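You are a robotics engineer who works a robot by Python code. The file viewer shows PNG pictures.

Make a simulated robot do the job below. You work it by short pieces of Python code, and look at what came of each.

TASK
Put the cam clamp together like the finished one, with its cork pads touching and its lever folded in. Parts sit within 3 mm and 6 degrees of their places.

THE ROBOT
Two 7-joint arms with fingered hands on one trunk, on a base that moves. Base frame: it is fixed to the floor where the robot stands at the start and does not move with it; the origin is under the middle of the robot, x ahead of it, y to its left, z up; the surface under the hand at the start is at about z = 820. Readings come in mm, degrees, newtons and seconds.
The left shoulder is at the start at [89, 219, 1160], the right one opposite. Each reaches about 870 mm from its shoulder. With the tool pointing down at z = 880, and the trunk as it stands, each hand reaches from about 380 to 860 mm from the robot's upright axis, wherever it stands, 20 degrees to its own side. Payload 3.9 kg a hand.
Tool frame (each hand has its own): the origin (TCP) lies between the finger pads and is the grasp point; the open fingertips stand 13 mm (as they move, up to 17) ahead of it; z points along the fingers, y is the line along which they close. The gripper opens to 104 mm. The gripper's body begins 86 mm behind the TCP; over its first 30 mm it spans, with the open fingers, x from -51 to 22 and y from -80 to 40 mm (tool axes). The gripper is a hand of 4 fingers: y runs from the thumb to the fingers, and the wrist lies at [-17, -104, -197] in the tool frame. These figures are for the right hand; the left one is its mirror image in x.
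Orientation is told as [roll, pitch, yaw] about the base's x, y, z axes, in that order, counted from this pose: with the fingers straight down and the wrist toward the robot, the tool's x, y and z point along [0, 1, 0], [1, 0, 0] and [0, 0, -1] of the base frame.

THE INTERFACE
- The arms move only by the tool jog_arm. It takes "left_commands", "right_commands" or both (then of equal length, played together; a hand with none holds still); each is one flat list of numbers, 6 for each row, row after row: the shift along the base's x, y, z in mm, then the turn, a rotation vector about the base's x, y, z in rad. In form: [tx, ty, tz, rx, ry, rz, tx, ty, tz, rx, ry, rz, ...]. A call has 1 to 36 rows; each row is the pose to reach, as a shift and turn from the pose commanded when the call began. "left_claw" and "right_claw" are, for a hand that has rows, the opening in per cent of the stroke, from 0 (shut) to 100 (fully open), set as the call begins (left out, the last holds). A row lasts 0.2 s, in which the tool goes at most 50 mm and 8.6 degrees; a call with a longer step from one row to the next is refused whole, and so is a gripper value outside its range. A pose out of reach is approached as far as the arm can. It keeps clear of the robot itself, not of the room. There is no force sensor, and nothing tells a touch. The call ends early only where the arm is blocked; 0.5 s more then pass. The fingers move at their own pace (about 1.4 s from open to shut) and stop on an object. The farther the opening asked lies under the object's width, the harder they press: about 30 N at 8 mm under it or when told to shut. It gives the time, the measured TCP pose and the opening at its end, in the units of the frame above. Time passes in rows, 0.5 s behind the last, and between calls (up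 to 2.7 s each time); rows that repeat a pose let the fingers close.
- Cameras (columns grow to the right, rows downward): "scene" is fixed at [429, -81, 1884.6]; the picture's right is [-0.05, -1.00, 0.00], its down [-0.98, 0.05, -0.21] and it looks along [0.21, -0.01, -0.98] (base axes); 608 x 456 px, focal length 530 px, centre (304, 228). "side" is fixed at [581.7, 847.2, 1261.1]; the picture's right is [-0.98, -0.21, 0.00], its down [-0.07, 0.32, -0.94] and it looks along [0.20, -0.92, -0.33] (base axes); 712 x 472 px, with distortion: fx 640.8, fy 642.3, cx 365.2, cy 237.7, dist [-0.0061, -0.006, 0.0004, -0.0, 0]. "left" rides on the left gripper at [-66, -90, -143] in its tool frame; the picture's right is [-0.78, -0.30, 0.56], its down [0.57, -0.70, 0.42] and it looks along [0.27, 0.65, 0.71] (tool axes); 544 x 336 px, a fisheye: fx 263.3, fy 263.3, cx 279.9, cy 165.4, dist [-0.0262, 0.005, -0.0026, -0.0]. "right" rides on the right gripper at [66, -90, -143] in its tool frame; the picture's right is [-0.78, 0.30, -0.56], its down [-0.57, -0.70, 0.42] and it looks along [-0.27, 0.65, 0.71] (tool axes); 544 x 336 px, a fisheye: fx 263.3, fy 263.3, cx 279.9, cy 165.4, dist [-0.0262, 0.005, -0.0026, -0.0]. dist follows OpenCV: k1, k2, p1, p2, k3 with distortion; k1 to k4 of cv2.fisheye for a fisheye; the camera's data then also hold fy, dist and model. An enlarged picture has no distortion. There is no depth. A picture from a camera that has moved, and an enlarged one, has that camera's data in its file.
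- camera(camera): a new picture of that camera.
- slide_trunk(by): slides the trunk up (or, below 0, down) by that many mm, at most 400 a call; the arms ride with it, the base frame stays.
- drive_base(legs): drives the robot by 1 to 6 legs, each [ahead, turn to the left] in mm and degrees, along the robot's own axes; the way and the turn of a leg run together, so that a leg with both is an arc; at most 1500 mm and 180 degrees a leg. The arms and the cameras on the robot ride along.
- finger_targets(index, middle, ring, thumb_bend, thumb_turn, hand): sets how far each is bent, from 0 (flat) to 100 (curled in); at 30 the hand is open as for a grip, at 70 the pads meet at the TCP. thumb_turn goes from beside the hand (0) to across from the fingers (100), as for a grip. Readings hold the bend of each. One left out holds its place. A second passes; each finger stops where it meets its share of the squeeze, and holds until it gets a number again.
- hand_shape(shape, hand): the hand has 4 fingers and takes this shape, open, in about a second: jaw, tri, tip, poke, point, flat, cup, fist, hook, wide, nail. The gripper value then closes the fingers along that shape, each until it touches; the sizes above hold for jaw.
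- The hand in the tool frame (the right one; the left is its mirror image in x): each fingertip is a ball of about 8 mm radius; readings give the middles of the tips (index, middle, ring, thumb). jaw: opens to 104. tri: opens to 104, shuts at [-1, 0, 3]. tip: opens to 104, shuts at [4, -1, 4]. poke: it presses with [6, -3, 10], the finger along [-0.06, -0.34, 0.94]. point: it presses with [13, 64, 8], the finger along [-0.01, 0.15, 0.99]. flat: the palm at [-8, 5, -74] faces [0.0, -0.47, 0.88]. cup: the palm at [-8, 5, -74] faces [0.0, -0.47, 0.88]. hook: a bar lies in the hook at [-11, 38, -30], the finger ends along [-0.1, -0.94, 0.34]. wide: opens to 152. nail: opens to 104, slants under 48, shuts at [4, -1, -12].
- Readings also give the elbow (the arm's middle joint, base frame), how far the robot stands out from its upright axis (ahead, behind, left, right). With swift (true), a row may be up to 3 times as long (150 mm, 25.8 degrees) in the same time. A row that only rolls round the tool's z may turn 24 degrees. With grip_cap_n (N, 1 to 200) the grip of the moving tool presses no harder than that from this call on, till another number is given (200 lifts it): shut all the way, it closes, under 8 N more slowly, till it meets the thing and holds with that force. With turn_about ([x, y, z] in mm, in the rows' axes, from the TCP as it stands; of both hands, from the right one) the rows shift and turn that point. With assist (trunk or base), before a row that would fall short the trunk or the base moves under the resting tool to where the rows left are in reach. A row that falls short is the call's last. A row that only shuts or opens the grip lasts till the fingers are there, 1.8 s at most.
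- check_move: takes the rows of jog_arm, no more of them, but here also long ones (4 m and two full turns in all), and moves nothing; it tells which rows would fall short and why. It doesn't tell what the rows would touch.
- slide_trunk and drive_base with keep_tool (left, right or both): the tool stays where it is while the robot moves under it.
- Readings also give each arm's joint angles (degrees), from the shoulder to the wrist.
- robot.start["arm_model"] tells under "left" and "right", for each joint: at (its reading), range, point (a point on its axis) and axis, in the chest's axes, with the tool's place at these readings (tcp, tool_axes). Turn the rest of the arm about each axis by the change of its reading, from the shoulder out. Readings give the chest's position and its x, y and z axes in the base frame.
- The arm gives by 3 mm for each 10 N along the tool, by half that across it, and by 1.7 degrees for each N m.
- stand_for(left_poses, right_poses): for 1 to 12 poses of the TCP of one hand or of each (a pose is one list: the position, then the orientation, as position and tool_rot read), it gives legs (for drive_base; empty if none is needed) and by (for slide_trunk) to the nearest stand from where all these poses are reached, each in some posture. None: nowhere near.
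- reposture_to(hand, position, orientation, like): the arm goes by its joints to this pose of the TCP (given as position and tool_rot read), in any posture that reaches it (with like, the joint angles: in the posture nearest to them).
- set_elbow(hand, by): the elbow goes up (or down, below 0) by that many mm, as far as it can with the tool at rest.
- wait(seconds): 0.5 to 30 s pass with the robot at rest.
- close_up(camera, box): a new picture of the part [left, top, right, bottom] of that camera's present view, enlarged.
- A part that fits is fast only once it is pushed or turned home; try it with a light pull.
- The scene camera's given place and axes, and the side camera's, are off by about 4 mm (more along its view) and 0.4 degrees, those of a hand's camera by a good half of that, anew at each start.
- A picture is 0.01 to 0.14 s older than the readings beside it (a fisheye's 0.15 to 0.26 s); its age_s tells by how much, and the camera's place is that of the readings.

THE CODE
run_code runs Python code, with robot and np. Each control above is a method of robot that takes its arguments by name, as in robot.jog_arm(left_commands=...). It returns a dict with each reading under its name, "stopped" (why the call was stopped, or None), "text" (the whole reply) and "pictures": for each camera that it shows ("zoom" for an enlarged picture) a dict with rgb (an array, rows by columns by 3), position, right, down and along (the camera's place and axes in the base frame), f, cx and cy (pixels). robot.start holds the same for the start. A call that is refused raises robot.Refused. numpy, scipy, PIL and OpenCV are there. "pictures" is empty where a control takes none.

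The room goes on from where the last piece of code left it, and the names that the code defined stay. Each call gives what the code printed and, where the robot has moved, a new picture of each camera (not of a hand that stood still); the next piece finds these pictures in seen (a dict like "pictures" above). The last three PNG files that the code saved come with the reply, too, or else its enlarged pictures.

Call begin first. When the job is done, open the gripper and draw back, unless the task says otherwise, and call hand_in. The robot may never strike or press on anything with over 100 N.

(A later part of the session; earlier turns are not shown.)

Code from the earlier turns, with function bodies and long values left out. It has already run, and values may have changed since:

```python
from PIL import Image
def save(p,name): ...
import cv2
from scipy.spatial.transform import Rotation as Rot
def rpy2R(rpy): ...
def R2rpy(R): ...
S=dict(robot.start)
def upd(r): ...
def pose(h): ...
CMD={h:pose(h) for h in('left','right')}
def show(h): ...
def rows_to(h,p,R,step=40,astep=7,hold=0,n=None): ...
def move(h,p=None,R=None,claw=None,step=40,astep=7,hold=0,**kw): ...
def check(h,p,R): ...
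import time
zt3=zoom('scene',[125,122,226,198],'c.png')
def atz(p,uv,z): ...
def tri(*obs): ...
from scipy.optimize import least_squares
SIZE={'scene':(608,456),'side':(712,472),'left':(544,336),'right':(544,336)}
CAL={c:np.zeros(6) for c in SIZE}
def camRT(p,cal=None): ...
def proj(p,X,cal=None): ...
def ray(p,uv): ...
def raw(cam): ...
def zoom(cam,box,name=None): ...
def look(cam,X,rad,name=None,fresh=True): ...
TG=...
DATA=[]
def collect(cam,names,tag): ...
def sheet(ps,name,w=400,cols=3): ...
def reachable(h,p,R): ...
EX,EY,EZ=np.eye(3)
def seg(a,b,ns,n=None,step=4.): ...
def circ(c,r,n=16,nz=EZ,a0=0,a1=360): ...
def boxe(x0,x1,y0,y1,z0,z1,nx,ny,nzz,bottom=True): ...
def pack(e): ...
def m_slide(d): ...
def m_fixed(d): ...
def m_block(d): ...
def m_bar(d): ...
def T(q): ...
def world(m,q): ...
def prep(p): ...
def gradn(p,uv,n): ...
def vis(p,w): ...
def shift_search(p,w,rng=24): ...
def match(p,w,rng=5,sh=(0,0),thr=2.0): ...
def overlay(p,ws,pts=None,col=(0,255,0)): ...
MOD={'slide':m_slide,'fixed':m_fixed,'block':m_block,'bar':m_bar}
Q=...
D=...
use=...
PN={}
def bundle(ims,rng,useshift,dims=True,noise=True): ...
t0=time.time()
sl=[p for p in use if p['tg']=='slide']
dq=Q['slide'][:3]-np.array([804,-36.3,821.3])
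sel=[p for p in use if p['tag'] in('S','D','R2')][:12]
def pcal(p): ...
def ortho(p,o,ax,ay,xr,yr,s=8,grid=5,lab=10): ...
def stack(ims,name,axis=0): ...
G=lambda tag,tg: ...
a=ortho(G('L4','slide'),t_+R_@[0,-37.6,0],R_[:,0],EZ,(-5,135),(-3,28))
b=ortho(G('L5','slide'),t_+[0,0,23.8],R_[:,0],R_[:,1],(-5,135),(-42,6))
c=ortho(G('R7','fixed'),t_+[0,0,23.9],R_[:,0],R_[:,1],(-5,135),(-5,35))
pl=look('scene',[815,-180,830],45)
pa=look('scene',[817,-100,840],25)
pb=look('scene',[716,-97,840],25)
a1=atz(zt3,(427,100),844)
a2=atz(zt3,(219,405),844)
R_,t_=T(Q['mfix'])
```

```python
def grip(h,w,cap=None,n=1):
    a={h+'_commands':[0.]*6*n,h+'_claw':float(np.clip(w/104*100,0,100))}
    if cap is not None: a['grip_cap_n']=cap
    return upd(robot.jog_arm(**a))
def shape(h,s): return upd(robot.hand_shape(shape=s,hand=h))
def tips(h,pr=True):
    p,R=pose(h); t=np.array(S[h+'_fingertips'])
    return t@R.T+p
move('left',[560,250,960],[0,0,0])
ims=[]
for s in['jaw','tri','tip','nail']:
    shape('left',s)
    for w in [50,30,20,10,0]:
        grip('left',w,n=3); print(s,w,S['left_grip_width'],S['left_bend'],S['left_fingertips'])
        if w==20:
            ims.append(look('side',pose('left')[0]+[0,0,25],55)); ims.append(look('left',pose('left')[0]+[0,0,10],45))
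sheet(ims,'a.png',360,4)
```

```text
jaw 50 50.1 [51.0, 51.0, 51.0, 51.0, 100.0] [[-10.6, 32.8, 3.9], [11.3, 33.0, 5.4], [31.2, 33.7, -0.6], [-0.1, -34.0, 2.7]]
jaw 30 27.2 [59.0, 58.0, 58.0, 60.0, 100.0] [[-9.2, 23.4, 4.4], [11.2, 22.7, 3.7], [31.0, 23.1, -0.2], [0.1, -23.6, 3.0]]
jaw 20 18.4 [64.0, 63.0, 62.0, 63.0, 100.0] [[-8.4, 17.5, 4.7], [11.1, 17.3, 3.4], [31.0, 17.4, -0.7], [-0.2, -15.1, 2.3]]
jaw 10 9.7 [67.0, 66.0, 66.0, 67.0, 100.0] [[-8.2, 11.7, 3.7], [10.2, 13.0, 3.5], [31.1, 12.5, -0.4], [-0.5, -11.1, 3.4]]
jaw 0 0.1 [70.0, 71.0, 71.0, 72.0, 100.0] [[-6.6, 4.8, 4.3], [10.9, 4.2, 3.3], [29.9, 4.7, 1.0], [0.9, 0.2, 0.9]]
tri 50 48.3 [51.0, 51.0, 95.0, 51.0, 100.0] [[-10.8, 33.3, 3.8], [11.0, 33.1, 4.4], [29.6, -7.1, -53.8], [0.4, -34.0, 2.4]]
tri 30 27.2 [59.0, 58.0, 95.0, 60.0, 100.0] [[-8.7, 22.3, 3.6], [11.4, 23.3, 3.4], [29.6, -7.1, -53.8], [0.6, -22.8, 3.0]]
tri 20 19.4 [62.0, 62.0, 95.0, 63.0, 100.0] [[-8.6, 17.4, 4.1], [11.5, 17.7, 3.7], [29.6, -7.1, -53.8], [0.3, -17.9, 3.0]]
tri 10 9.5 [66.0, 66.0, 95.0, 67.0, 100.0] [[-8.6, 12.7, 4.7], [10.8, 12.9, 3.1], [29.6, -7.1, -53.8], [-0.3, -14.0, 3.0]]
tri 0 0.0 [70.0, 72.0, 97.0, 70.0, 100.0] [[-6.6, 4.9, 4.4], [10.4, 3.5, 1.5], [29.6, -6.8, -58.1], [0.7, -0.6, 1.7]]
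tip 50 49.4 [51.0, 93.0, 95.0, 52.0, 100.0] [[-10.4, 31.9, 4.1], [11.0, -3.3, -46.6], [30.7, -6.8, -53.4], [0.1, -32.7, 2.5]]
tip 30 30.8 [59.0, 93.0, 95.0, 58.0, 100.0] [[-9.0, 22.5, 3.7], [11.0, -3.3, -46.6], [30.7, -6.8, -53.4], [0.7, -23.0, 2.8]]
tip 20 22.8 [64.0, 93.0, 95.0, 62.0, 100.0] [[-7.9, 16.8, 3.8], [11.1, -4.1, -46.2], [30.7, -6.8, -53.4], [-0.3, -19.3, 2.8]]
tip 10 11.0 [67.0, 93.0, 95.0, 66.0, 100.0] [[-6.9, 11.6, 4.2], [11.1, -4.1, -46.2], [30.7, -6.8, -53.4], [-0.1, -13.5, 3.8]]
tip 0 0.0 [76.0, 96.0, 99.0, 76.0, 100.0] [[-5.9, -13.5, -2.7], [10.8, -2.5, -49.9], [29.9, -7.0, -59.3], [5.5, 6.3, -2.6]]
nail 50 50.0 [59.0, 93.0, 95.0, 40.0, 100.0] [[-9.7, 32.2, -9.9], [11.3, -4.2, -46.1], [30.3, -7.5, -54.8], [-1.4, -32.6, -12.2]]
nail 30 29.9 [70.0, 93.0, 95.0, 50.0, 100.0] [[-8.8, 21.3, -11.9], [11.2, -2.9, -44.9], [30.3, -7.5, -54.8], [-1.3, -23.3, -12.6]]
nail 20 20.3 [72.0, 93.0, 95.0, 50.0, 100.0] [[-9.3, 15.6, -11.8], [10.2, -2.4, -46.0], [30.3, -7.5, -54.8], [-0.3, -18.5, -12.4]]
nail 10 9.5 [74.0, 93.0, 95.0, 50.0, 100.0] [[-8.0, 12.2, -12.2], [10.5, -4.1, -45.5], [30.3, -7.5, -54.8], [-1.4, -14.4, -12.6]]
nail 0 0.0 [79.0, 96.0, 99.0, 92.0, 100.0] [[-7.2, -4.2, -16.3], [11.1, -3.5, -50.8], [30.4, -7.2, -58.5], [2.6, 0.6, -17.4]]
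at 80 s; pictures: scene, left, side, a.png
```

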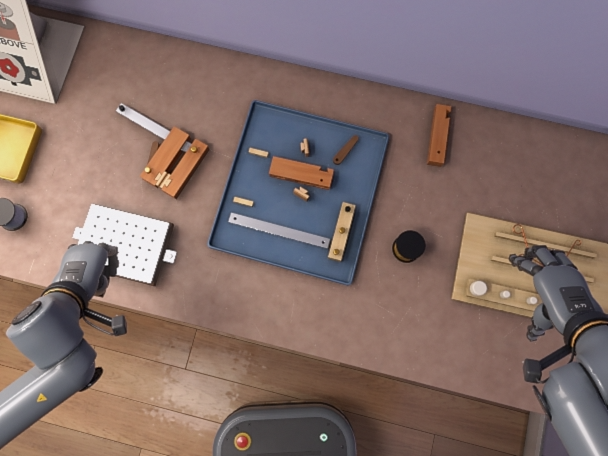

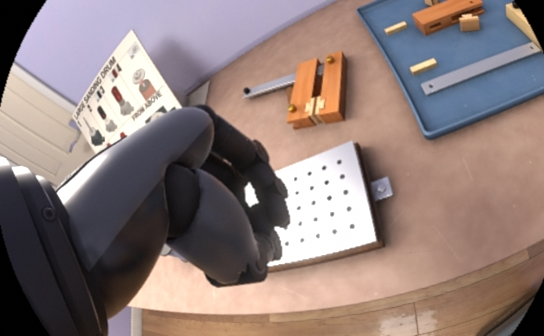

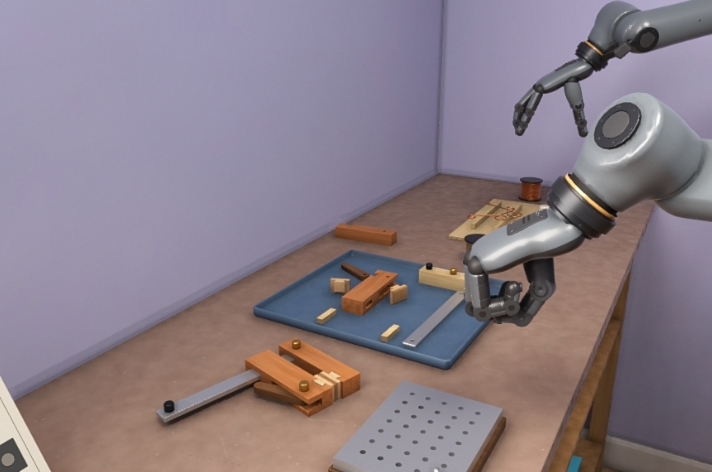

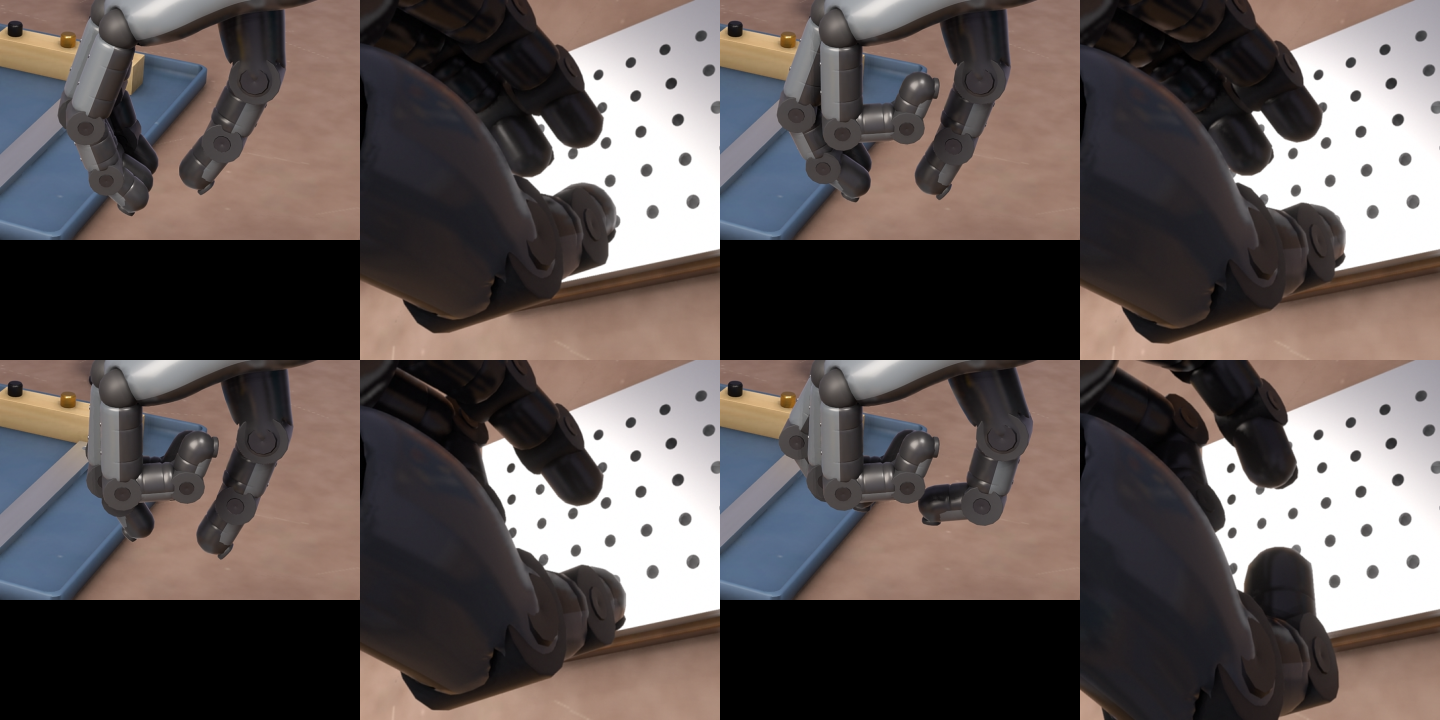

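```python
shape('left','jaw')
AM=robot.start['arm_model']
def fk(h,q):
    m=AM[h]; R=np.eye(3); t=np.zeros(3); pts=[];axs=[]
    for i in range(7):
        p=np.array(m['point'][i]); a=np.array(m['axis'][i]); a=a/np.linalg.norm(a)
        pts.append(R@p+t); axs.append(R@a)
        Ri=Rot.from_rotvec(a*np.radians(q[i]-m['at'][i])).as_matrix()
        t=t+R@(p-Ri@p); R=R@Ri
    return R@np.array(m['tcp'])+t, R@np.array(m['tool_axes']).T, np.array(pts),np.array(axs)
def ik(h,p,R,base=(0,0,0),cz=1147.5,q0=None,margin=6):
    if np.array(R).shape==(3,): R=rpy2R(R)
    Rb=Rot.from_euler('z',base[2],degrees=True).as_matrix(); pl=Rb.T@(np.array(p,float)-[base[0],base[1],cz]); Rl=Rb.T@R
    rg=np.array(AM[h]['range']); lo=rg[:,0]+margin; hi=rg[:,1]-margin; lo[3]=18
    q=np.clip(np.array(q0 if q0 is not None else [60,60,-30,90,60,-80,55.]),lo+.1,hi-.1)
    def f(q):
        a,b,_,_=fk(h,q); return np.r_[a-pl,200*Rot.from_matrix(b@Rl.T).as_rotvec(),0.004*(q-(lo+hi)/2)]
    s=least_squares(f,q,bounds=(lo,hi),max_nfev=60)
    return round(float(np.linalg.norm(s.fun[:6])),1),s.x.round(0)
print(fk('left',S['left_joint angles'])[0]+S['chest position'],S['left_position'])
for base in [(0,0,0),(100,-30,-16),(110,-30,0),(60,-170,-16),(60,-170,10)]:
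  for cz in(1147,1050):
    print(base,cz,'fixR',ik('right',[815,-378,835],[0,0,77],base,cz),'fixL',ik('left',[815,-378,835],[0,0,-103],base,cz)[0],'lever',ik('right',[822,-197,836],[0,0,47],base,cz)[0],ik('left',[822,-197,836],[0,0,-133],base,cz)[0],'pad',ik('right',[816,-99,848],[0,0,3],base,cz)[0],ik('right',[816,-99,848],[0,0,93],base,cz)[0],ik('left',[816,-99,848],[0,0,-87],base,cz)[0],'bar',ik('left',[646,-39,836],[0,0,-18],base,cz)[0],'slide',ik('right',[765,-90,840],[0,0,-16],base,cz)[0],ik('left',[765,-90,840],[0,0,-16],base,cz)[0])
zoom('scene',[180,330,400,456],'a.png'); zoom('side',[500,240,712,472],'b.png'); zoom('left',[280,180,544,336],'c.png')
```

```text
[559.9  250.42 959.3 ] [559.9, 249.9, 961.0]
(0, 0, 0) 1147 fixR (89.8, array([ 69.,  36., -37.,  21.,  91., -66., -89.])) fixL 205.2 lever 32.0 173.0 pad 0.0 77.1 92.7 bar 0.0 slide 0.0 3.8
(0, 0, 0) 1050 fixR (82.0, array([ 76.,  39., -37.,  21.,  91., -74., -85.])) fixL 192.8 lever 23.0 164.7 pad 0.0 70.1 84.2 bar 0.0 slide 0.0 0.0
(100, -30, -16) 1147 fixR (56.6, array([ 75.,  19., -41.,  21.,  91., -72., -87.])) fixL 81.2 lever 4.6 58.0 pad 0.0 54.3 0.0 bar 0.0 slide 0.0 0.0
(100, -30, -16) 1050 fixR (48.7, array([ 82.,  22., -39.,  21.,  91., -80., -82.])) fixL 71.5 lever 0.0 50.6 pad 0.0 47.1 0.0 bar 0.0 slide 0.0 0.0
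(110, -30, 0) 1147 fixR (14.2, array([ 68.,  37., -33.,  21.,  91., -82., -89.])) fixL 122.9 lever 0.0 95.3 pad 0.0 4.8 13.8 bar 0.0 slide 0.0 0.0
(110, -30, 0) 1050 fixR (6.2, array([ 76.,  40., -33.,  21.,  91., -91., -84.])) fixL 112.1 lever 0.0 87.8 pad 0.0 0.0 6.3 bar 0.0 slide 0.0 0.0
(60, -170, -16) 1147 fixR (64.0, array([ 78.,   8., -46.,  21.,  91., -63., -77.])) fixL 55.1 lever 40.8 55.1 pad 41.4 99.4 0.0 bar 0.0 slide 23.8 0.0
(60, -170, -16) 1050 fixR (55.4, array([ 85.,  11., -43.,  21.,  91., -71., -73.])) fixL 46.5 lever 30.7 48.0 pad 31.3 91.1 0.0 bar 0.0 slide 12.4 0.0
(60, -170, 10) 1147 fixR (1.1, array([ 67.,  36., -32.,  21.,  90., -79., -80.])) fixL 129.9 lever 0.0 123.8 pad 0.0 26.7 57.5 bar 0.0 slide 0.0 0.0
(60, -170, 10) 1050 fixR (0.0, array([ 64.,  40., -17.,  41.,  78., -90., -66.])) fixL 119.8 lever 0.0 116.8 pad 0.0 19.5 50.2 bar 0.0 slide 0.0 0.0
at 86 s; pictures: scene, left, side, a.png, b.png, c.png
```

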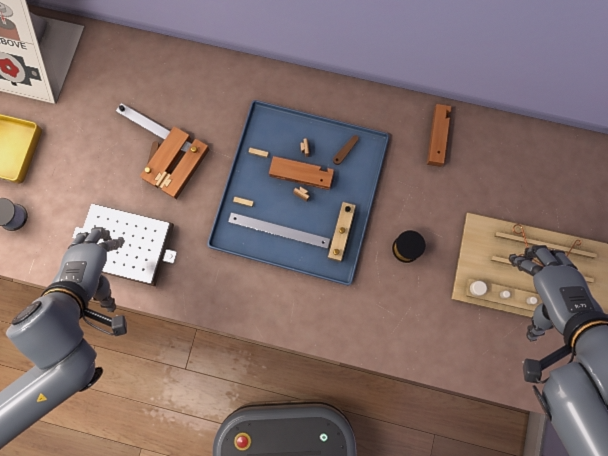

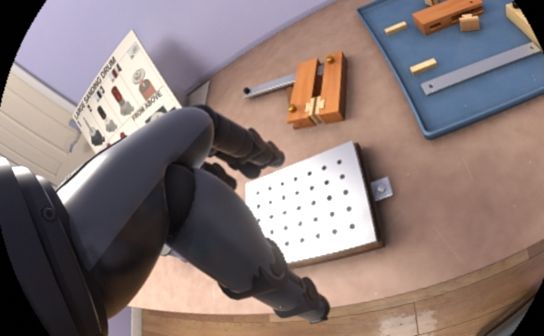

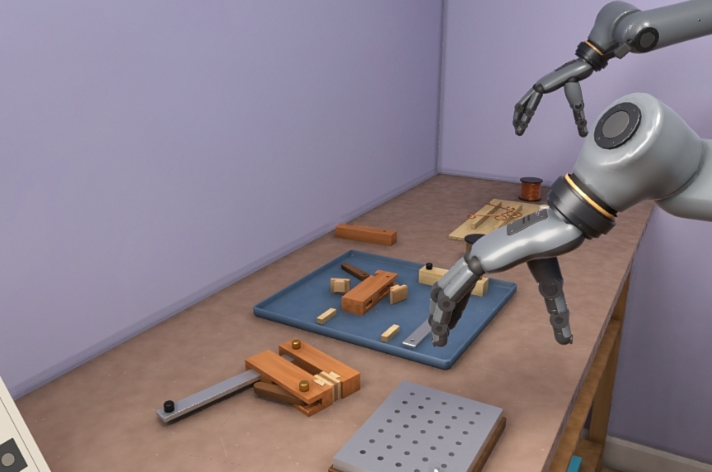

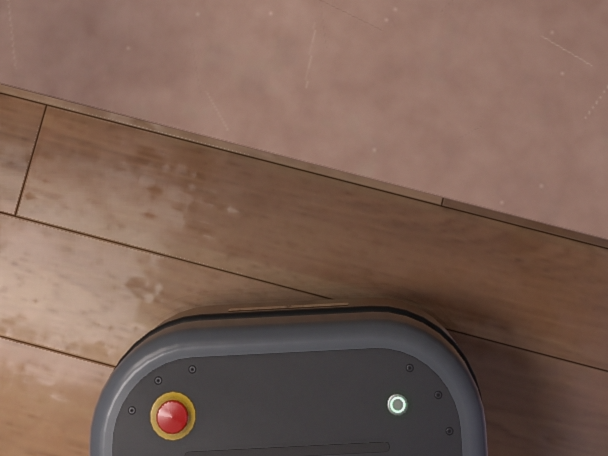

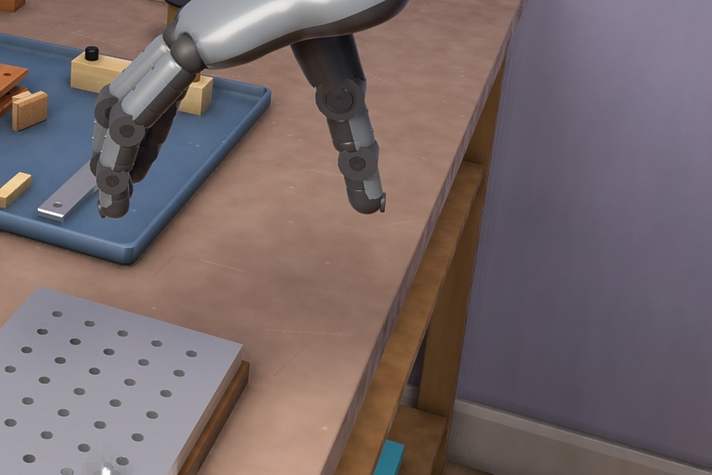

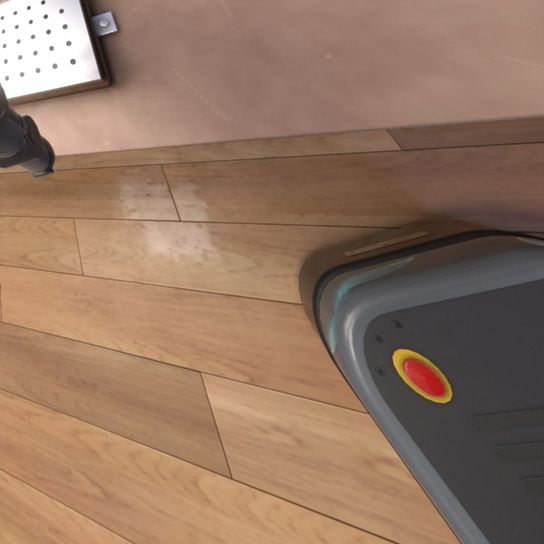

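```python
R_,t_=T(Q['fixed']); print('fixed centre',t_+R_@[63,15,12])
for hd in(-15,-10,0,10,15,20):
  base=(106,-28,hd); cz=1060
  print(hd,'fixR',ik('right',[822,-380,836],[0,0,77.4],base,cz),ik('right',[822,-380,900],[0,0,77.4],base,cz)[0],'lever',ik('right',[826,-200,836],[0,0,48],base,cz),'padL',ik('left',[816,-99,848],[0,0,-87.5],base,cz),'pin',ik('right',[635,-165,860],[0,0,0],base,cz)[0])
sc=raw('scene'); print([atz(sc,uv,820) for uv in [(70,300),(300,357),(490,404)]])
pe=look('scene',[[400,-60,820],[440,80,820]],40,'a.png'); print(atz(pe,(100,200),820))
```

```text
fixed centre [ 831.26 -381.58  832.04]
-15 fixR (48.5, array([ 81.,  23., -39.,  21.,  91., -80., -83.])) 47.6 lever (0.0, array([ 76.,  14., -41.,  40.,  76., -66., -33.])) padL (0.0, array([ 63.,  32., -32.,  63.,  81., -80., -43.])) pin 0.0
-10 fixR (36.4, array([ 79.,  28., -37.,  21.,  91., -83., -84.])) 35.7 lever (0.0, array([ 69.,  24., -40.,  55.,  74., -68., -26.])) padL (0.0, array([ 69.,  23., -33.,  52.,  80., -80., -47.])) pin 0.0
0 fixR (14.8, array([ 75.,  39., -33.,  21.,  91., -89., -85.])) 14.0 lever (0.0, array([ 56.,  40., -34.,  73.,  72., -70., -19.])) padL (10.2, array([ 88.,   5., -43.,  21.,  91., -73., -61.])) pin 0.0
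10 fixR (0.0, array([ 61.,  51., -12.,  33.,  80., -97., -81.])) 0.0 lever (0.0, array([ 44.,  57., -29.,  85.,  77., -67., -14.])) padL (37.9, array([ 90.,  -5., -45.,  21.,  91., -67., -62.])) pin 0.0
15 fixR (0.0, array([ 49.,  59.,  -8.,  44.,  86., -97., -76.])) 0.0 lever (0.0, array([ 38.,  67., -27.,  90.,  82., -63., -13.])) padL (51.7, array([ 92., -10., -46.,  21.,  91., -64., -62.])) pin 0.4
20 fixR (0.0, array([ 39.,  68.,  -8.,  50.,  96., -94., -75.])) 0.0 lever (0.0, array([ 30.,  77., -24.,  94.,  88., -58., -12.])) padL (65.6, array([ 93., -14., -47.,  21.,  91., -61., -62.])) pin 0.0
[array([527.43, 384.08, 820.  ]), array([394.63, -69.53, 820.  ]), array([ 289.87, -427.93,  820.  ])]
[433.07  84.66 820.  ]
at 88 s; pictures: a.png
```

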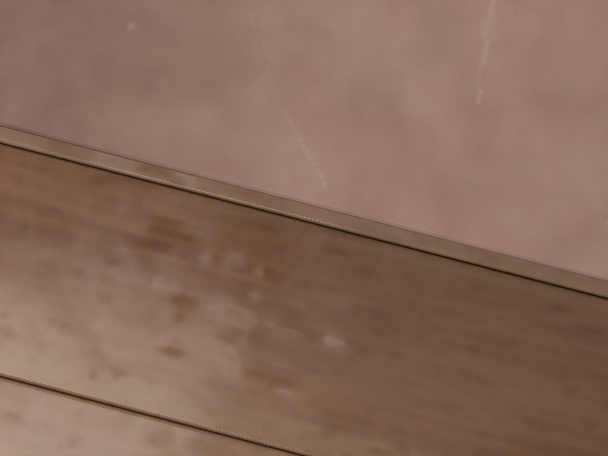

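```python
def sync():
    for h in('left','right'): CMD[h]=pose(h)
move('left',[480,330,1100],[0,0,0]); move('right',[480,-400,1100],[0,0,0])
r=upd(robot.drive_base(legs=[[0,-15],[105,0],[0,28]])); sync()
r=upd(robot.slide_trunk(by=-80)); sync(); print(r['text'])
```

```text
clock: 99.2
left_position: [496.4, 402.9, 1021.8]
left_tool_rot: [0.0, 0.0, 13.3]
left_grip_width: 96.1
left_shape: jaw
left_bend: [31.0, 30.0, 30.0, 35.0, 98.0]
left_fingertips: [[-12.1, 56.4, 3.0], [11.2, 60.1, 3.9], [36.1, 59.0, -0.7], [0.3, -60.1, 0.4]]
left_joint angles: [54.8, 123.8, -39.1, 136.0, 98.5, -55.6, 43.3]
left_elbow: [40.8, 443.1, 1207.0]
right_position: [658.5, -307.8, 1022.4]
right_tool_rot: [-0.1, -0.1, 13.2]
right_grip_width: 103.9
right_shape: jaw
right_bend: [30.0, 30.0, 30.0, 30.0, 98.0]
right_fingertips: [[12.5, 59.0, 3.4], [-11.4, 60.0, 4.1], [-35.5, 59.9, 0.2], [-0.5, -60.1, 1.1]]
right_joint angles: [54.1, 130.1, -44.7, 129.3, 107.1, -50.1, 27.6]
right_elbow: [230.9, -469.2, 1221.7]
trunk travel left (down, up): [-516.0, 424.0]
robot x, y, heading: [106.5, -25.2, 13.0]
stands out: [558.0, 238.0, 554.0, 539.0]
chest position: [102.5, -28.1, 1062.4]
chest axes: [[0.9742, 0.2258, 0.0003], [-0.2258, 0.9742, 0.0], [-0.0003, 0.0, 1.0]]
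at 99 s; pictures: scene, right, left, side
```

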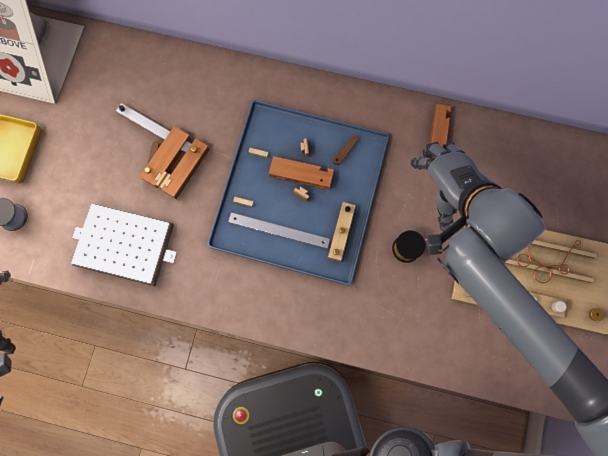

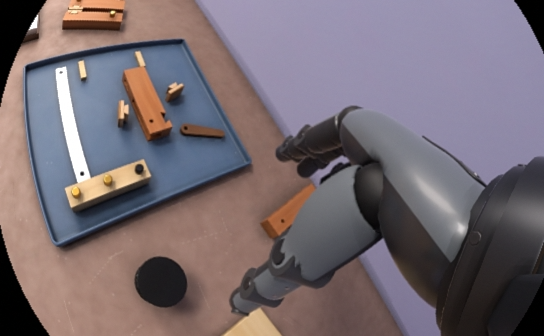

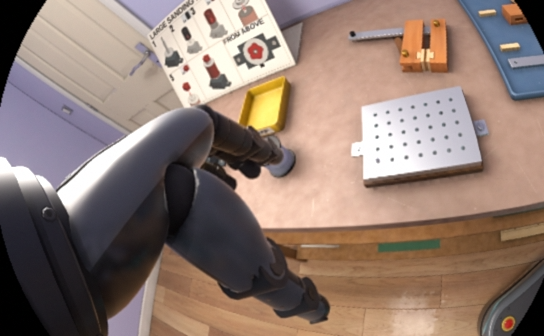

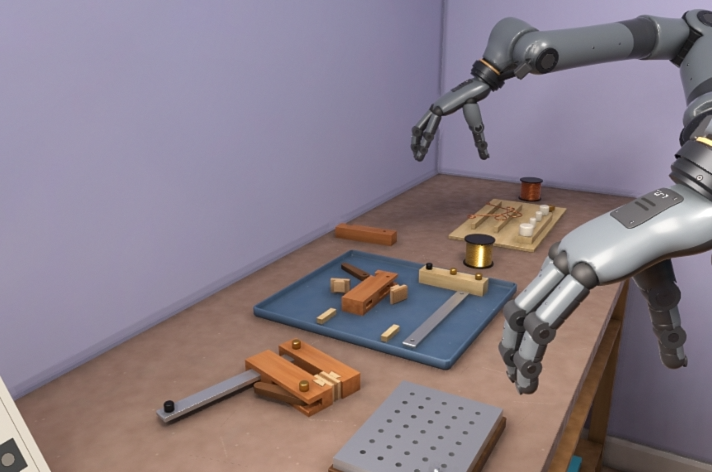

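```python
def q6(q): 
    q=np.array(q,float); return q if len(q)==6 else np.r_[q,0,0]
def fit(m,ps,q0,free=(0,1,3),shift=12,rngs=(6,4,3),prior=(5,5,5,5,5,5),mask=None,pr=True,wt=None):
    q=q6(q0).copy(); q00=q.copy(); free=list(free); ps=[p for p in ps if p is not None]
    for it,rng in enumerate(rngs):
        w=world(m,q); obs=[]
        for p in ps:
            sh=shift_search(p,w,shift) if (shift and it==0) else (0,0)
            o=match(p,w,rng,sh)
            if mask is not None and len(o[0]):
                k=mask(p,m[0][o[0]],o[1]); o=tuple(a[k] for a in o)
            obs.append(o)
        def f(x,sep=False):
            qq=q.copy(); qq[free]=x; R,t=T(qq); W=m[0]@R.T+t
            res=[((proj(p,W[i])-uv)*n).sum(1) if len(i) else np.zeros(0) for p,(i,uv,n) in zip(ps,obs)]
            if sep: return res
            c=2.0 if it==0 else 0.8
            return np.concatenate([np.sign(r)*np.sqrt(np.log1p((r/c)**2))*(1 if wt is None else wt[j]) for j,r in enumerate(res)]+[(x-q00[free])/np.array(prior)[free]])
        s=least_squares(f,q[free]); q[free]=s.x
    rs=f(s.x,True)
    if pr: print('fit',q,'d',q-q00,[(p['cam'],int((np.abs(r)<1).sum()),len(r)) for p,r in zip(ps,rs)])
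    return q
M_={k:MOD[k](D[k]) for k in MOD}
for k in('block','slide'):
    p=look('right',*TG[k]); fit(M_[k],[p],Q[k],free=(0,1,2,3),shift=25)
```

```text
fit [ 634.92 -163.36  824.16  -18.1     0.      0.  ] d [-0.15  1.52 -0.45 -0.03  0.    0.  ] [('right', 93, 94)]
fit [ 797.74  -32.63  824.11 -105.94    0.      0.  ] d [-0.08  1.47 -0.29 -0.03  0.    0.  ] [('right', 113, 113)]
at 102 s; pictures: 220_zoom.png, 222_zoom.png
```

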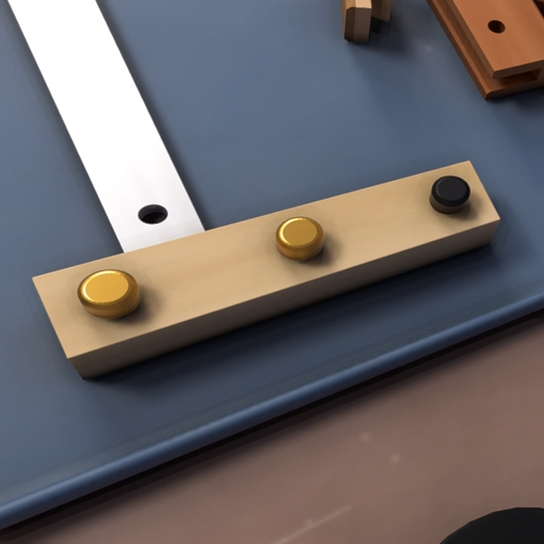

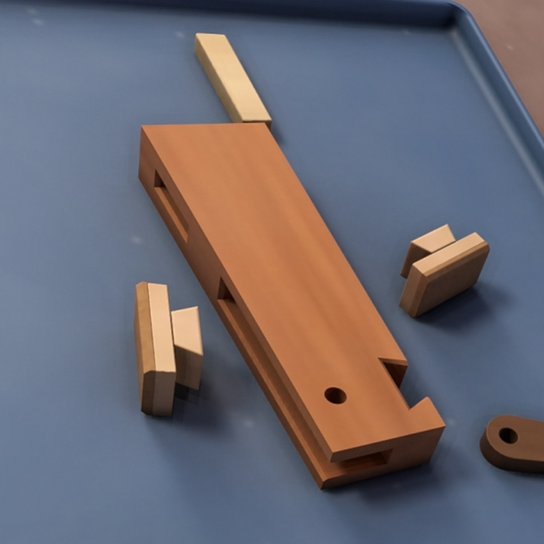

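```python
TH=np.radians(-16.3)
def FL(F,L,z=820.): return np.array([F*np.cos(TH)-L*np.sin(TH),F*np.sin(TH)+L*np.cos(TH),z])
def toFL(p): return np.array([p[0]*np.cos(TH)+p[1]*np.sin(TH),-p[0]*np.sin(TH)+p[1]*np.cos(TH)])
def P(k,v): 
    R,t=T(Q[k] if isinstance(k,str) else k); return np.array(v,float)@R.T+t
def settle(h,n=3): return move(h,hold=n-1)
def trim(h,p,R=None,it=2,tol=0.7):
    # close the loop on the readings
    for i in range(it):
        pm,Rm=pose(h); e=np.array(p)-pm
        Rt=CMD[h][1] if R is None else (rpy2R(R) if np.array(R).shape==(3,) else R)
        er=Rot.from_matrix(Rt@Rm.T).as_rotvec()
        if np.linalg.norm(e)<tol and np.degrees(np.linalg.norm(er))<0.3: break
        move(h,CMD[h][0]+e*0.85,Rot.from_rotvec(er*(0.7 if R is not None else 0)).as_matrix()@CMD[h][1],hold=2)
def blank(): Image.new('RGB',(8,8)).save('z.png')
g=P('fixed',[58,15,16.5]); o=[0,0,77.4]; print(g)
ok=reachable('right',g+[0,0,70],o)
if ok:
    move('right',g+[0,0,70],o,claw=60,hold=3); show('right'); print(S['right_elbow'],S['right_joint angles'])
    reachable('right',g,o)
    p=look('right',P('fixed',[50,15,12]),75); fit(M_['fixed'],[p],Q['fixed'],free=(0,1,2,3),shift=25)
```

```text
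[ 826.38 -380.49  836.54]
right [ 827.  -382.2  907.4] [ 0.3  0.2 77.4] w 62.2 cmd [ 826.38 -380.49  906.54] [ 0.   0.  77.4] t 107.1
[490.3, -363.2, 1088.1] [73.0, 63.5, -48.8, 29.2, 112.3, -94.6, -80.2]
fit [ 766.33 -382.02  819.16  -12.62    0.      0.  ] d [-0.18  0.41 -0.88  0.02  0.    0.  ] [('right', 81, 89)]
at 108 s; pictures: scene, right, side, 227_zoom.png
```

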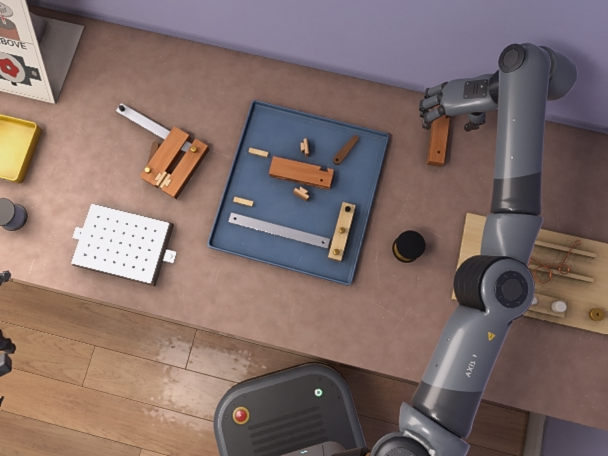

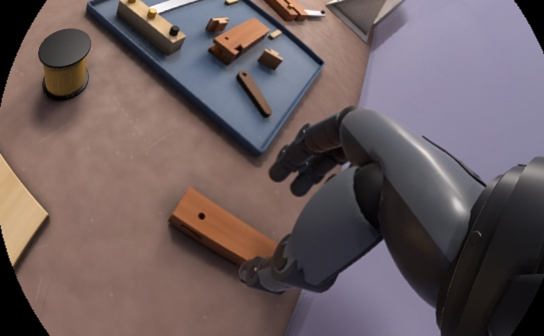

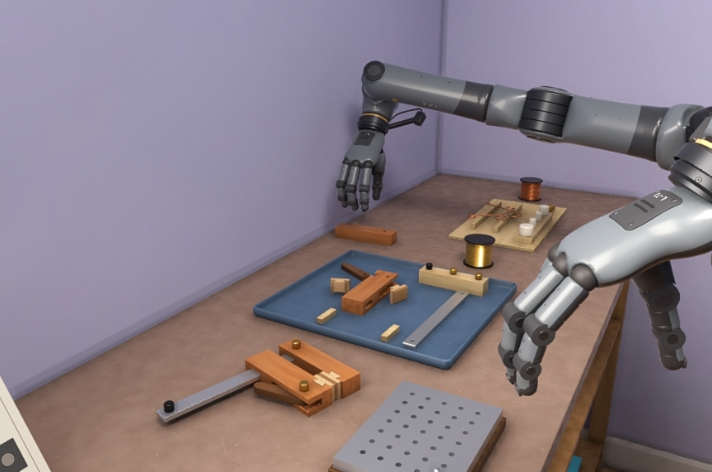

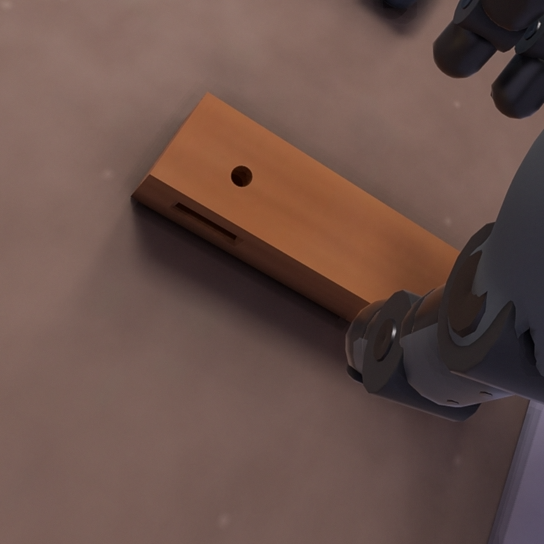

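```python
move('right',g+[0,1,0],step=15,hold=2); trim('right',g); show('right')
grip('right',0,cap=14,n=1); settle('right'); show('right'); print(S['right_fingertips'],S['right_bend'])
p=look('right',P('fixed',[40,15,12]),55); p2=look('side',P('fixed',[63,15,20]),80); 
qq=fit(M_['fixed'],[p,p2],Q['fixed'],free=(0,1,2,3,4,5),shift=15)
```

```text
STOPPED stopped in row 3 (right hand): the arm was blocked; the commanded pose is now the measured one
clock: 112.1
left_position: [497.3, 401.5, 1018.8]
left_tool_rot: [0.0, 0.2, 13.1]
left_grip_width: 96.1
left_shape: jaw
left_bend: [31.0, 30.0, 30.0, 35.0, 98.0]
left_fingertips: [[-12.1, 56.4, 3.0], [11.2, 60.1, 3.9], [36.1, 59.0, -0.7], [0.3, -60.1, 0.4]]
left_joint angles: [55.7, 123.6, -38.9, 135.6, 99.3, -56.6, 42.8]
left_elbow: [41.9, 440.4, 1196.4]
right_position: [828.6, -379.6, 851.9]
right_tool_rot: [0.3, -5.7, 76.2]
right_grip_width: 65.3
right_shape: jaw
right_bend: [43.0, 46.0, 46.0, 47.0, 99.0]
right_fingertips: [[10.7, 42.7, 4.4], [-11.6, 38.8, 4.1], [-32.9, 38.9, -0.3], [0.1, -39.2, 3.3]]
right_joint angles: [69.9, 58.5, -41.2, 20.0, 110.3, -93.6, -86.4]
right_elbow: [499.1, -350.6, 1065.9]
right joints allow a turn about the tool's z of: [0.0, 0.0]
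trunk travel left (down, up): [-507.0, 433.0]
robot x, y, heading: [106.4, -25.2, 12.9]
stands out: [695.0, 239.0, 554.0, 682.0]
chest position: [102.6, -27.6, 1054.3]
chest axes: [[0.9743, 0.2253, 0.0], [-0.2253, 0.9743, 0.0008], [0.0002, -0.0007, 1.0]]
stopped in row 3 (right hand): the arm was blocked; the commanded pose is now the measured one
right [ 828.3 -378.3  851.2] [-0.5 -6.2 76. ] w 61.5 cmd [ 826.72 -380.36  838.84] [ 0.3 -5.7 76.2] t 113.3
right [ 828.5 -373.9  851.6] [-0.6 -6.1 76.2] w 12.5 cmd [ 826.72 -380.36  838.84] [ 0.3 -5.7 76.2] t 119.3
[[10.3, 38.1, 3.1], [-10.8, 0.5, 2.2], [-30.7, 14.1, 0.9], [2.8, 7.0, -2.9]] [47.0, 72.0, 65.0, 75.0, 100.0]
fit [ 767.74 -376.    814.41  -14.67    1.61   -0.06] d [ 1.24  6.43 -5.63 -2.03  1.61 -0.06] [('right', 8, 17), ('side', 26, 32)]
at 120 s; pictures: scene, right, side, 235_zoom.png, 236_zoom.png
```

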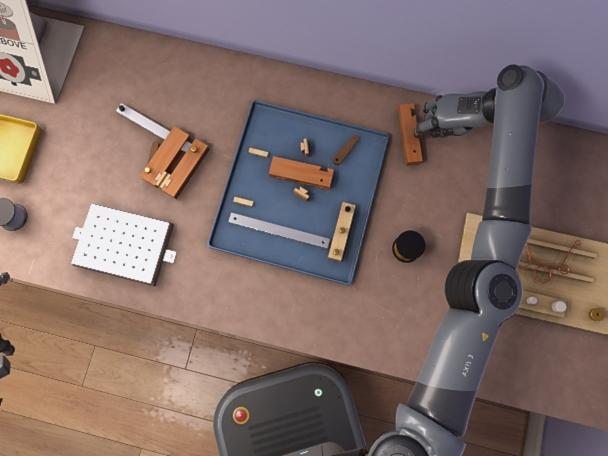

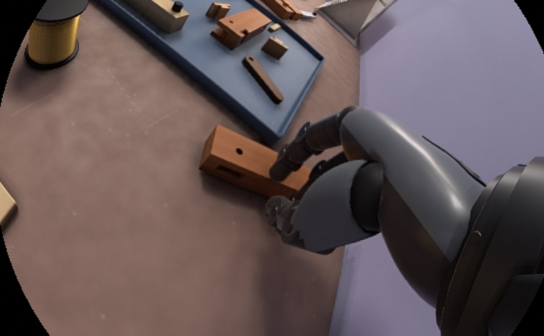

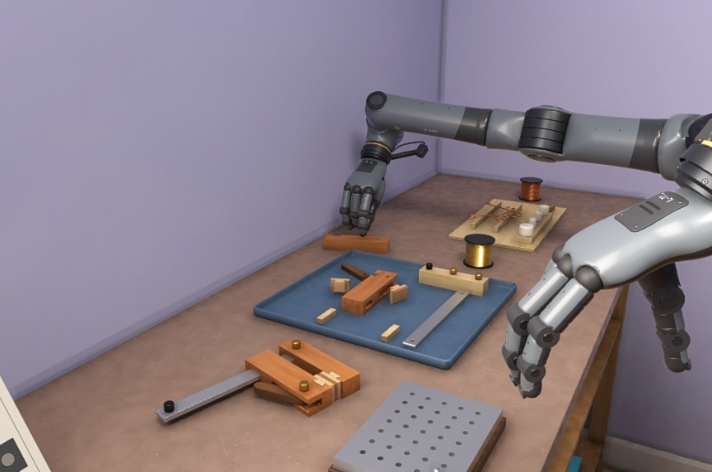

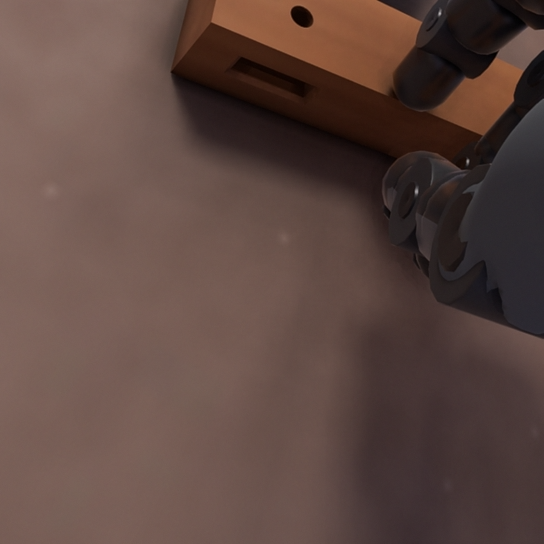

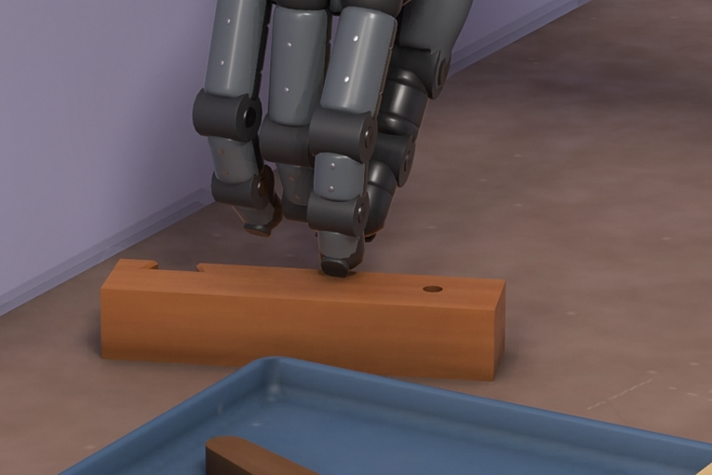

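```python
class Halt(Exception): pass
_upd=upd
def upd(r):
    for k,v in r.items():
        if k!='pictures': S[k]=v
    if r.get('stopped'):
        print(r['text']); sync(); raise Halt(r['stopped'])
    return r
move('right',[822,-376,885],step=12,hold=2); show('right'); print(S['right_joint angles'],S['right_elbow'])
grip('right',62,n=3)
move('right',[790,-350,920],[0,0,80],step=15,astep=3,hold=2); show('right'); print(S['right_joint angles'],S['right_elbow'])
```

```text
right [ 824.  -376.8  880.8] [-0.3 -3.6 76.6] w 0.0 cmd [ 822. -376.  885.] [ 0.3 -5.7 76.2] t 123.5
[63.9, 66.8, -40.0, 38.9, 113.0, -91.2, -76.9] [476.9, -392.5, 1058.0]
right [ 793.2 -350.1  914. ] [-0.5  2.2 80.1] w 61.6 cmd [ 790. -350.  920.] [ 0.  0. 80.] t 126.8
[58.7, 76.4, -39.5, 62.2, 114.9, -89.6, -66.2] [439.5, -427.0, 1069.3]
at 127 s; pictures: scene, right, side
```

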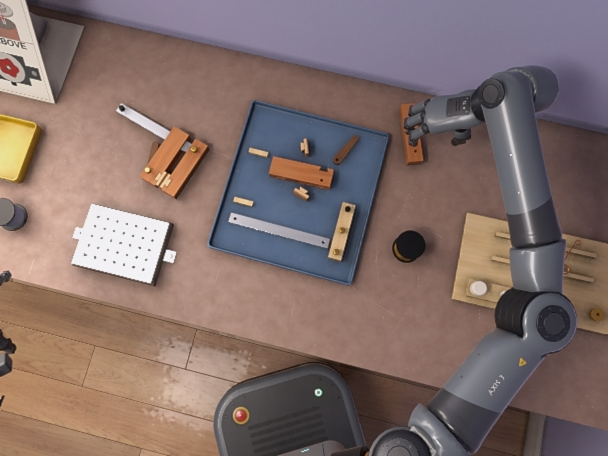

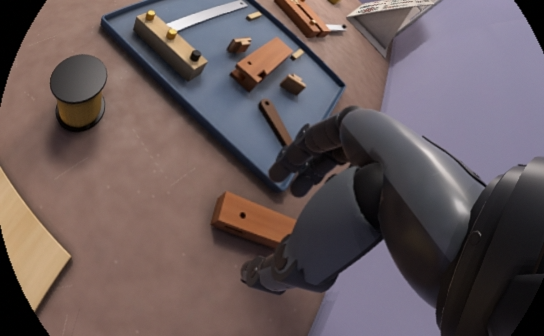

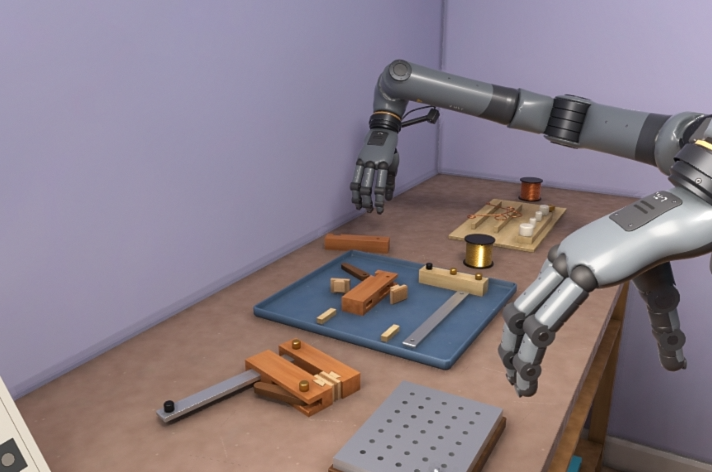

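```python
sync()
move('right',[720,-400,930],[0,0,60],step=15,astep=3,hold=2); show('right'); print(S['right_joint angles'])
p=look('scene',[830,-335,832],80,'a.png')
print(p['rgb'].shape)
p2=look('side',[830,-335,832],80,'b.png')
for k in('block','slide','bar'):
    fit(M_[k],[look('scene',P(k,[0,0,10]),110)],Q[k])
```

```text
right [ 719.9 -400.2  930.4] [ 0.  -0.3 60.4] w 61.6 cmd [ 720. -400.  930.] [ 0.  0. 60.] t 131.1
[36.6, 104.8, -35.1, 86.6, 134.5, -68.1, -54.2]
(456, 608, 3)
fit [ 635.13 -164.86  824.61  -18.14    0.      0.  ] d [ 0.07  0.02  0.   -0.07  0.    0.  ] [('scene', 80, 80)]
fit [ 797.78  -34.17  824.4  -105.89    0.      0.  ] d [-0.04 -0.07  0.    0.02  0.    0.  ] [('scene', 100, 101)]
fit [646.14 -38.81 824.21  71.93   0.     0.  ] d [-0.06  0.04  0.    0.01  0.    0.  ] [('scene', 112, 112)]
at 133 s; pictures: scene, right, side, a.png, b.png
```

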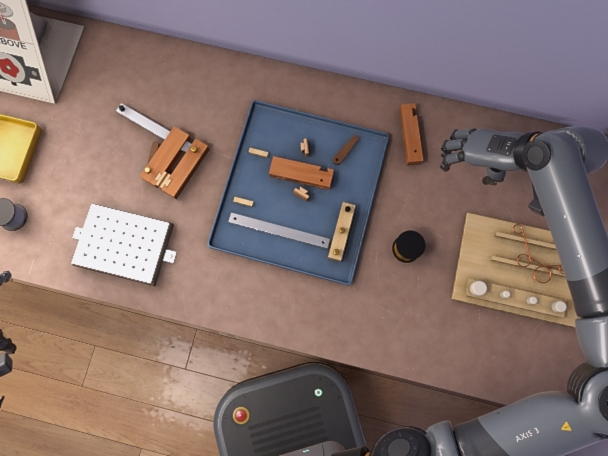

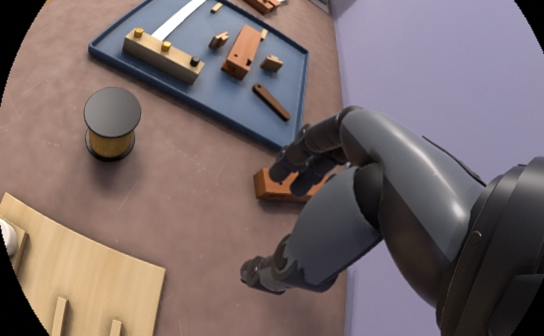

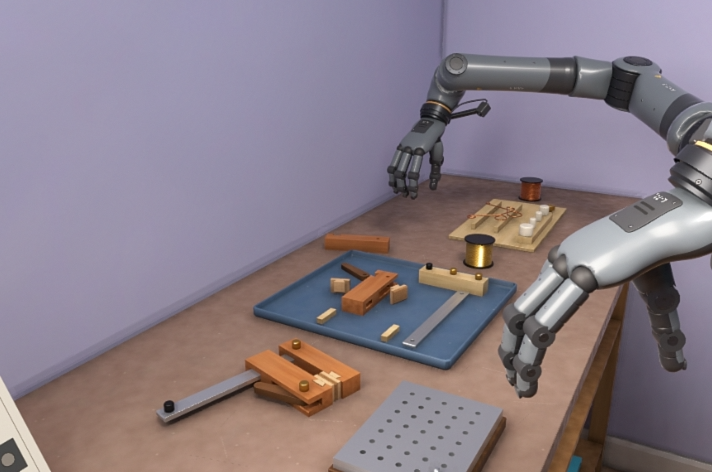

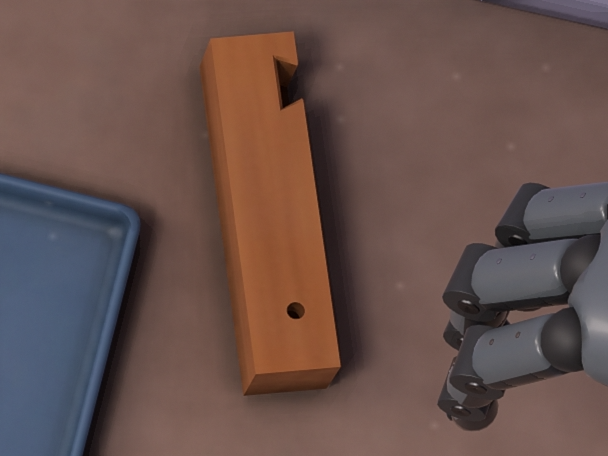

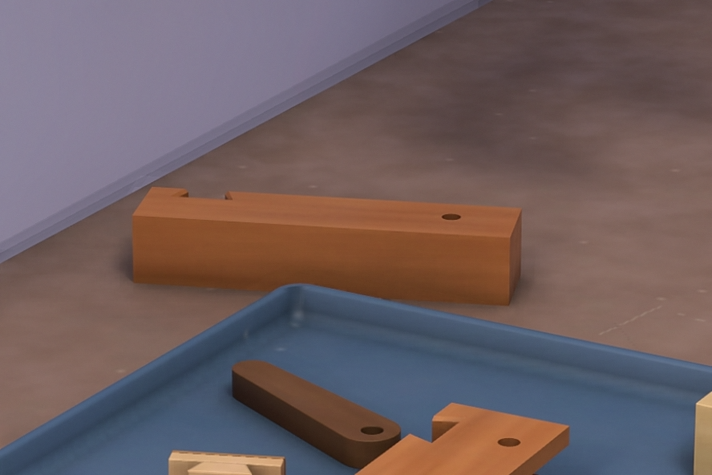

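```python
a1=atz(p,(340,368),844); a2=atz(p,(294,32),844)
Q['fixed']=fit(M_['fixed'],[p,p2],np.r_[a1[:2],820,np.degrees(np.arctan2(*(a2-a1)[1::-1]))])[:4]
def Rz(a): return Rot.from_euler('z',a,degrees=True).as_matrix()
def Rax(ax,a): return Rot.from_rotvec(np.array(ax,float)/np.linalg.norm(ax)*np.radians(a)).as_matrix()
yaw=Q['fixed'][3]+90
for hd in(13,25,35,45):
  for tilt in(0,12,20):
    R=rpy2R([0,0,yaw]); R=Rax(R[:,1],-tilt)@R
    print(hd,tilt,R[:,2],ik('right',P('fixed',[50,15,17]),R,(103,-27,hd),1050,q0=[55,80,-40,70,115,-85,-65]))
blank()
```

```text
fit [ 773.95 -340.92  820.      2.27    0.      0.  ] d [ 0.43 -0.38  0.    0.21  0.    0.  ] [('scene', 119, 119), ('side', 115, 118)]
13 0 [ 0.  0. -1.] (0.0, array([  63.,   48.,   -9.,   31.,   76., -105.,  -89.]))
13 12 [ 0.21  0.01 -0.98] (0.0, array([ 48.,  66., -26.,  61., 104., -85., -84.]))
13 20 [ 0.34  0.01 -0.94] (0.0, array([ 36.,  63., -11.,  72.,  97., -82., -84.]))
25 0 [ 0.  0. -1.] (0.0, array([ 41.,  76., -22.,  52., 111., -96., -83.]))
25 12 [ 0.21  0.01 -0.98] (0.0, array([ 22.,  84., -12.,  69., 117., -80., -86.]))
25 20 [ 0.34  0.01 -0.94] (0.0, array([ 12.,  93., -13.,  77., 129., -66., -92.]))
35 0 [ 0.  0. -1.] (0.0, array([ 15.,  91., -13.,  55., 127., -91., -88.]))
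35 12 [ 0.21  0.01 -0.98] (0.0, array([  -7.,  107.,  -14.,   66.,  154.,  -70., -102.]))
35 20 [ 0.34  0.01 -0.94] (0.0, array([  72.,  115.,  -97.,   76.,  158.,  -60., -111.]))
45 0 [ 0.  0. -1.] (0.0, array([-31.,  98.,  15.,  50., 144., -88., -96.]))
45 12 [ 0.21  0.01 -0.98] (0.0, array([-24.,  68.,  52.,  74., 100., -95., -85.]))
45 20 [ 0.34  0.01 -0.94] (0.0, array([-38.,  67.,  55.,  81., 107., -82., -90.]))
at 133 s; pictures: z.png
```

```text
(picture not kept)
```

```python
move('right',[680,-440,950],[0,0,60],step=15,astep=3)
upd(robot.drive_base(legs=[[0,8]])); sync()
shape('right','tri'); grip('right',46,n=3)
R=rpy2R([0,0,yaw]); Rg=Rax(R[:,1],-14)@R
g=P('fixed',[52,14,13.5])-Rg@np.array([0,0,3.5]); print(g)
if reachable('right',g+[0,0,60],Rg):
    move('right',g+[0,0,60],Rg,step=12,astep=3,hold=3); show('right'); print(S['right_joint angles'],S['right_elbow'],tips('right'))
    reachable('right',g,Rg)
```

```text
[ 824.51 -324.9   836.9 ]
right [ 824.6 -323.9  897.2] [-13.9   0.   92.2] w 45.6 cmd [ 824.51 -324.9   896.9 ] [-14.     0.    92.27] t 143.3
[45.3, 88.8, -36.5, 68.4, 125.9, -78.7, -85.4] [447.2, -426.9, 1082.8] [[ 814.65 -293.46  890.6 ]
 [ 834.72 -292.39  895.57]
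 [ 841.01 -329.67  957.14]
 [ 826.17 -354.96  894.  ]]
at 143 s; pictures: scene, right, left, side
```

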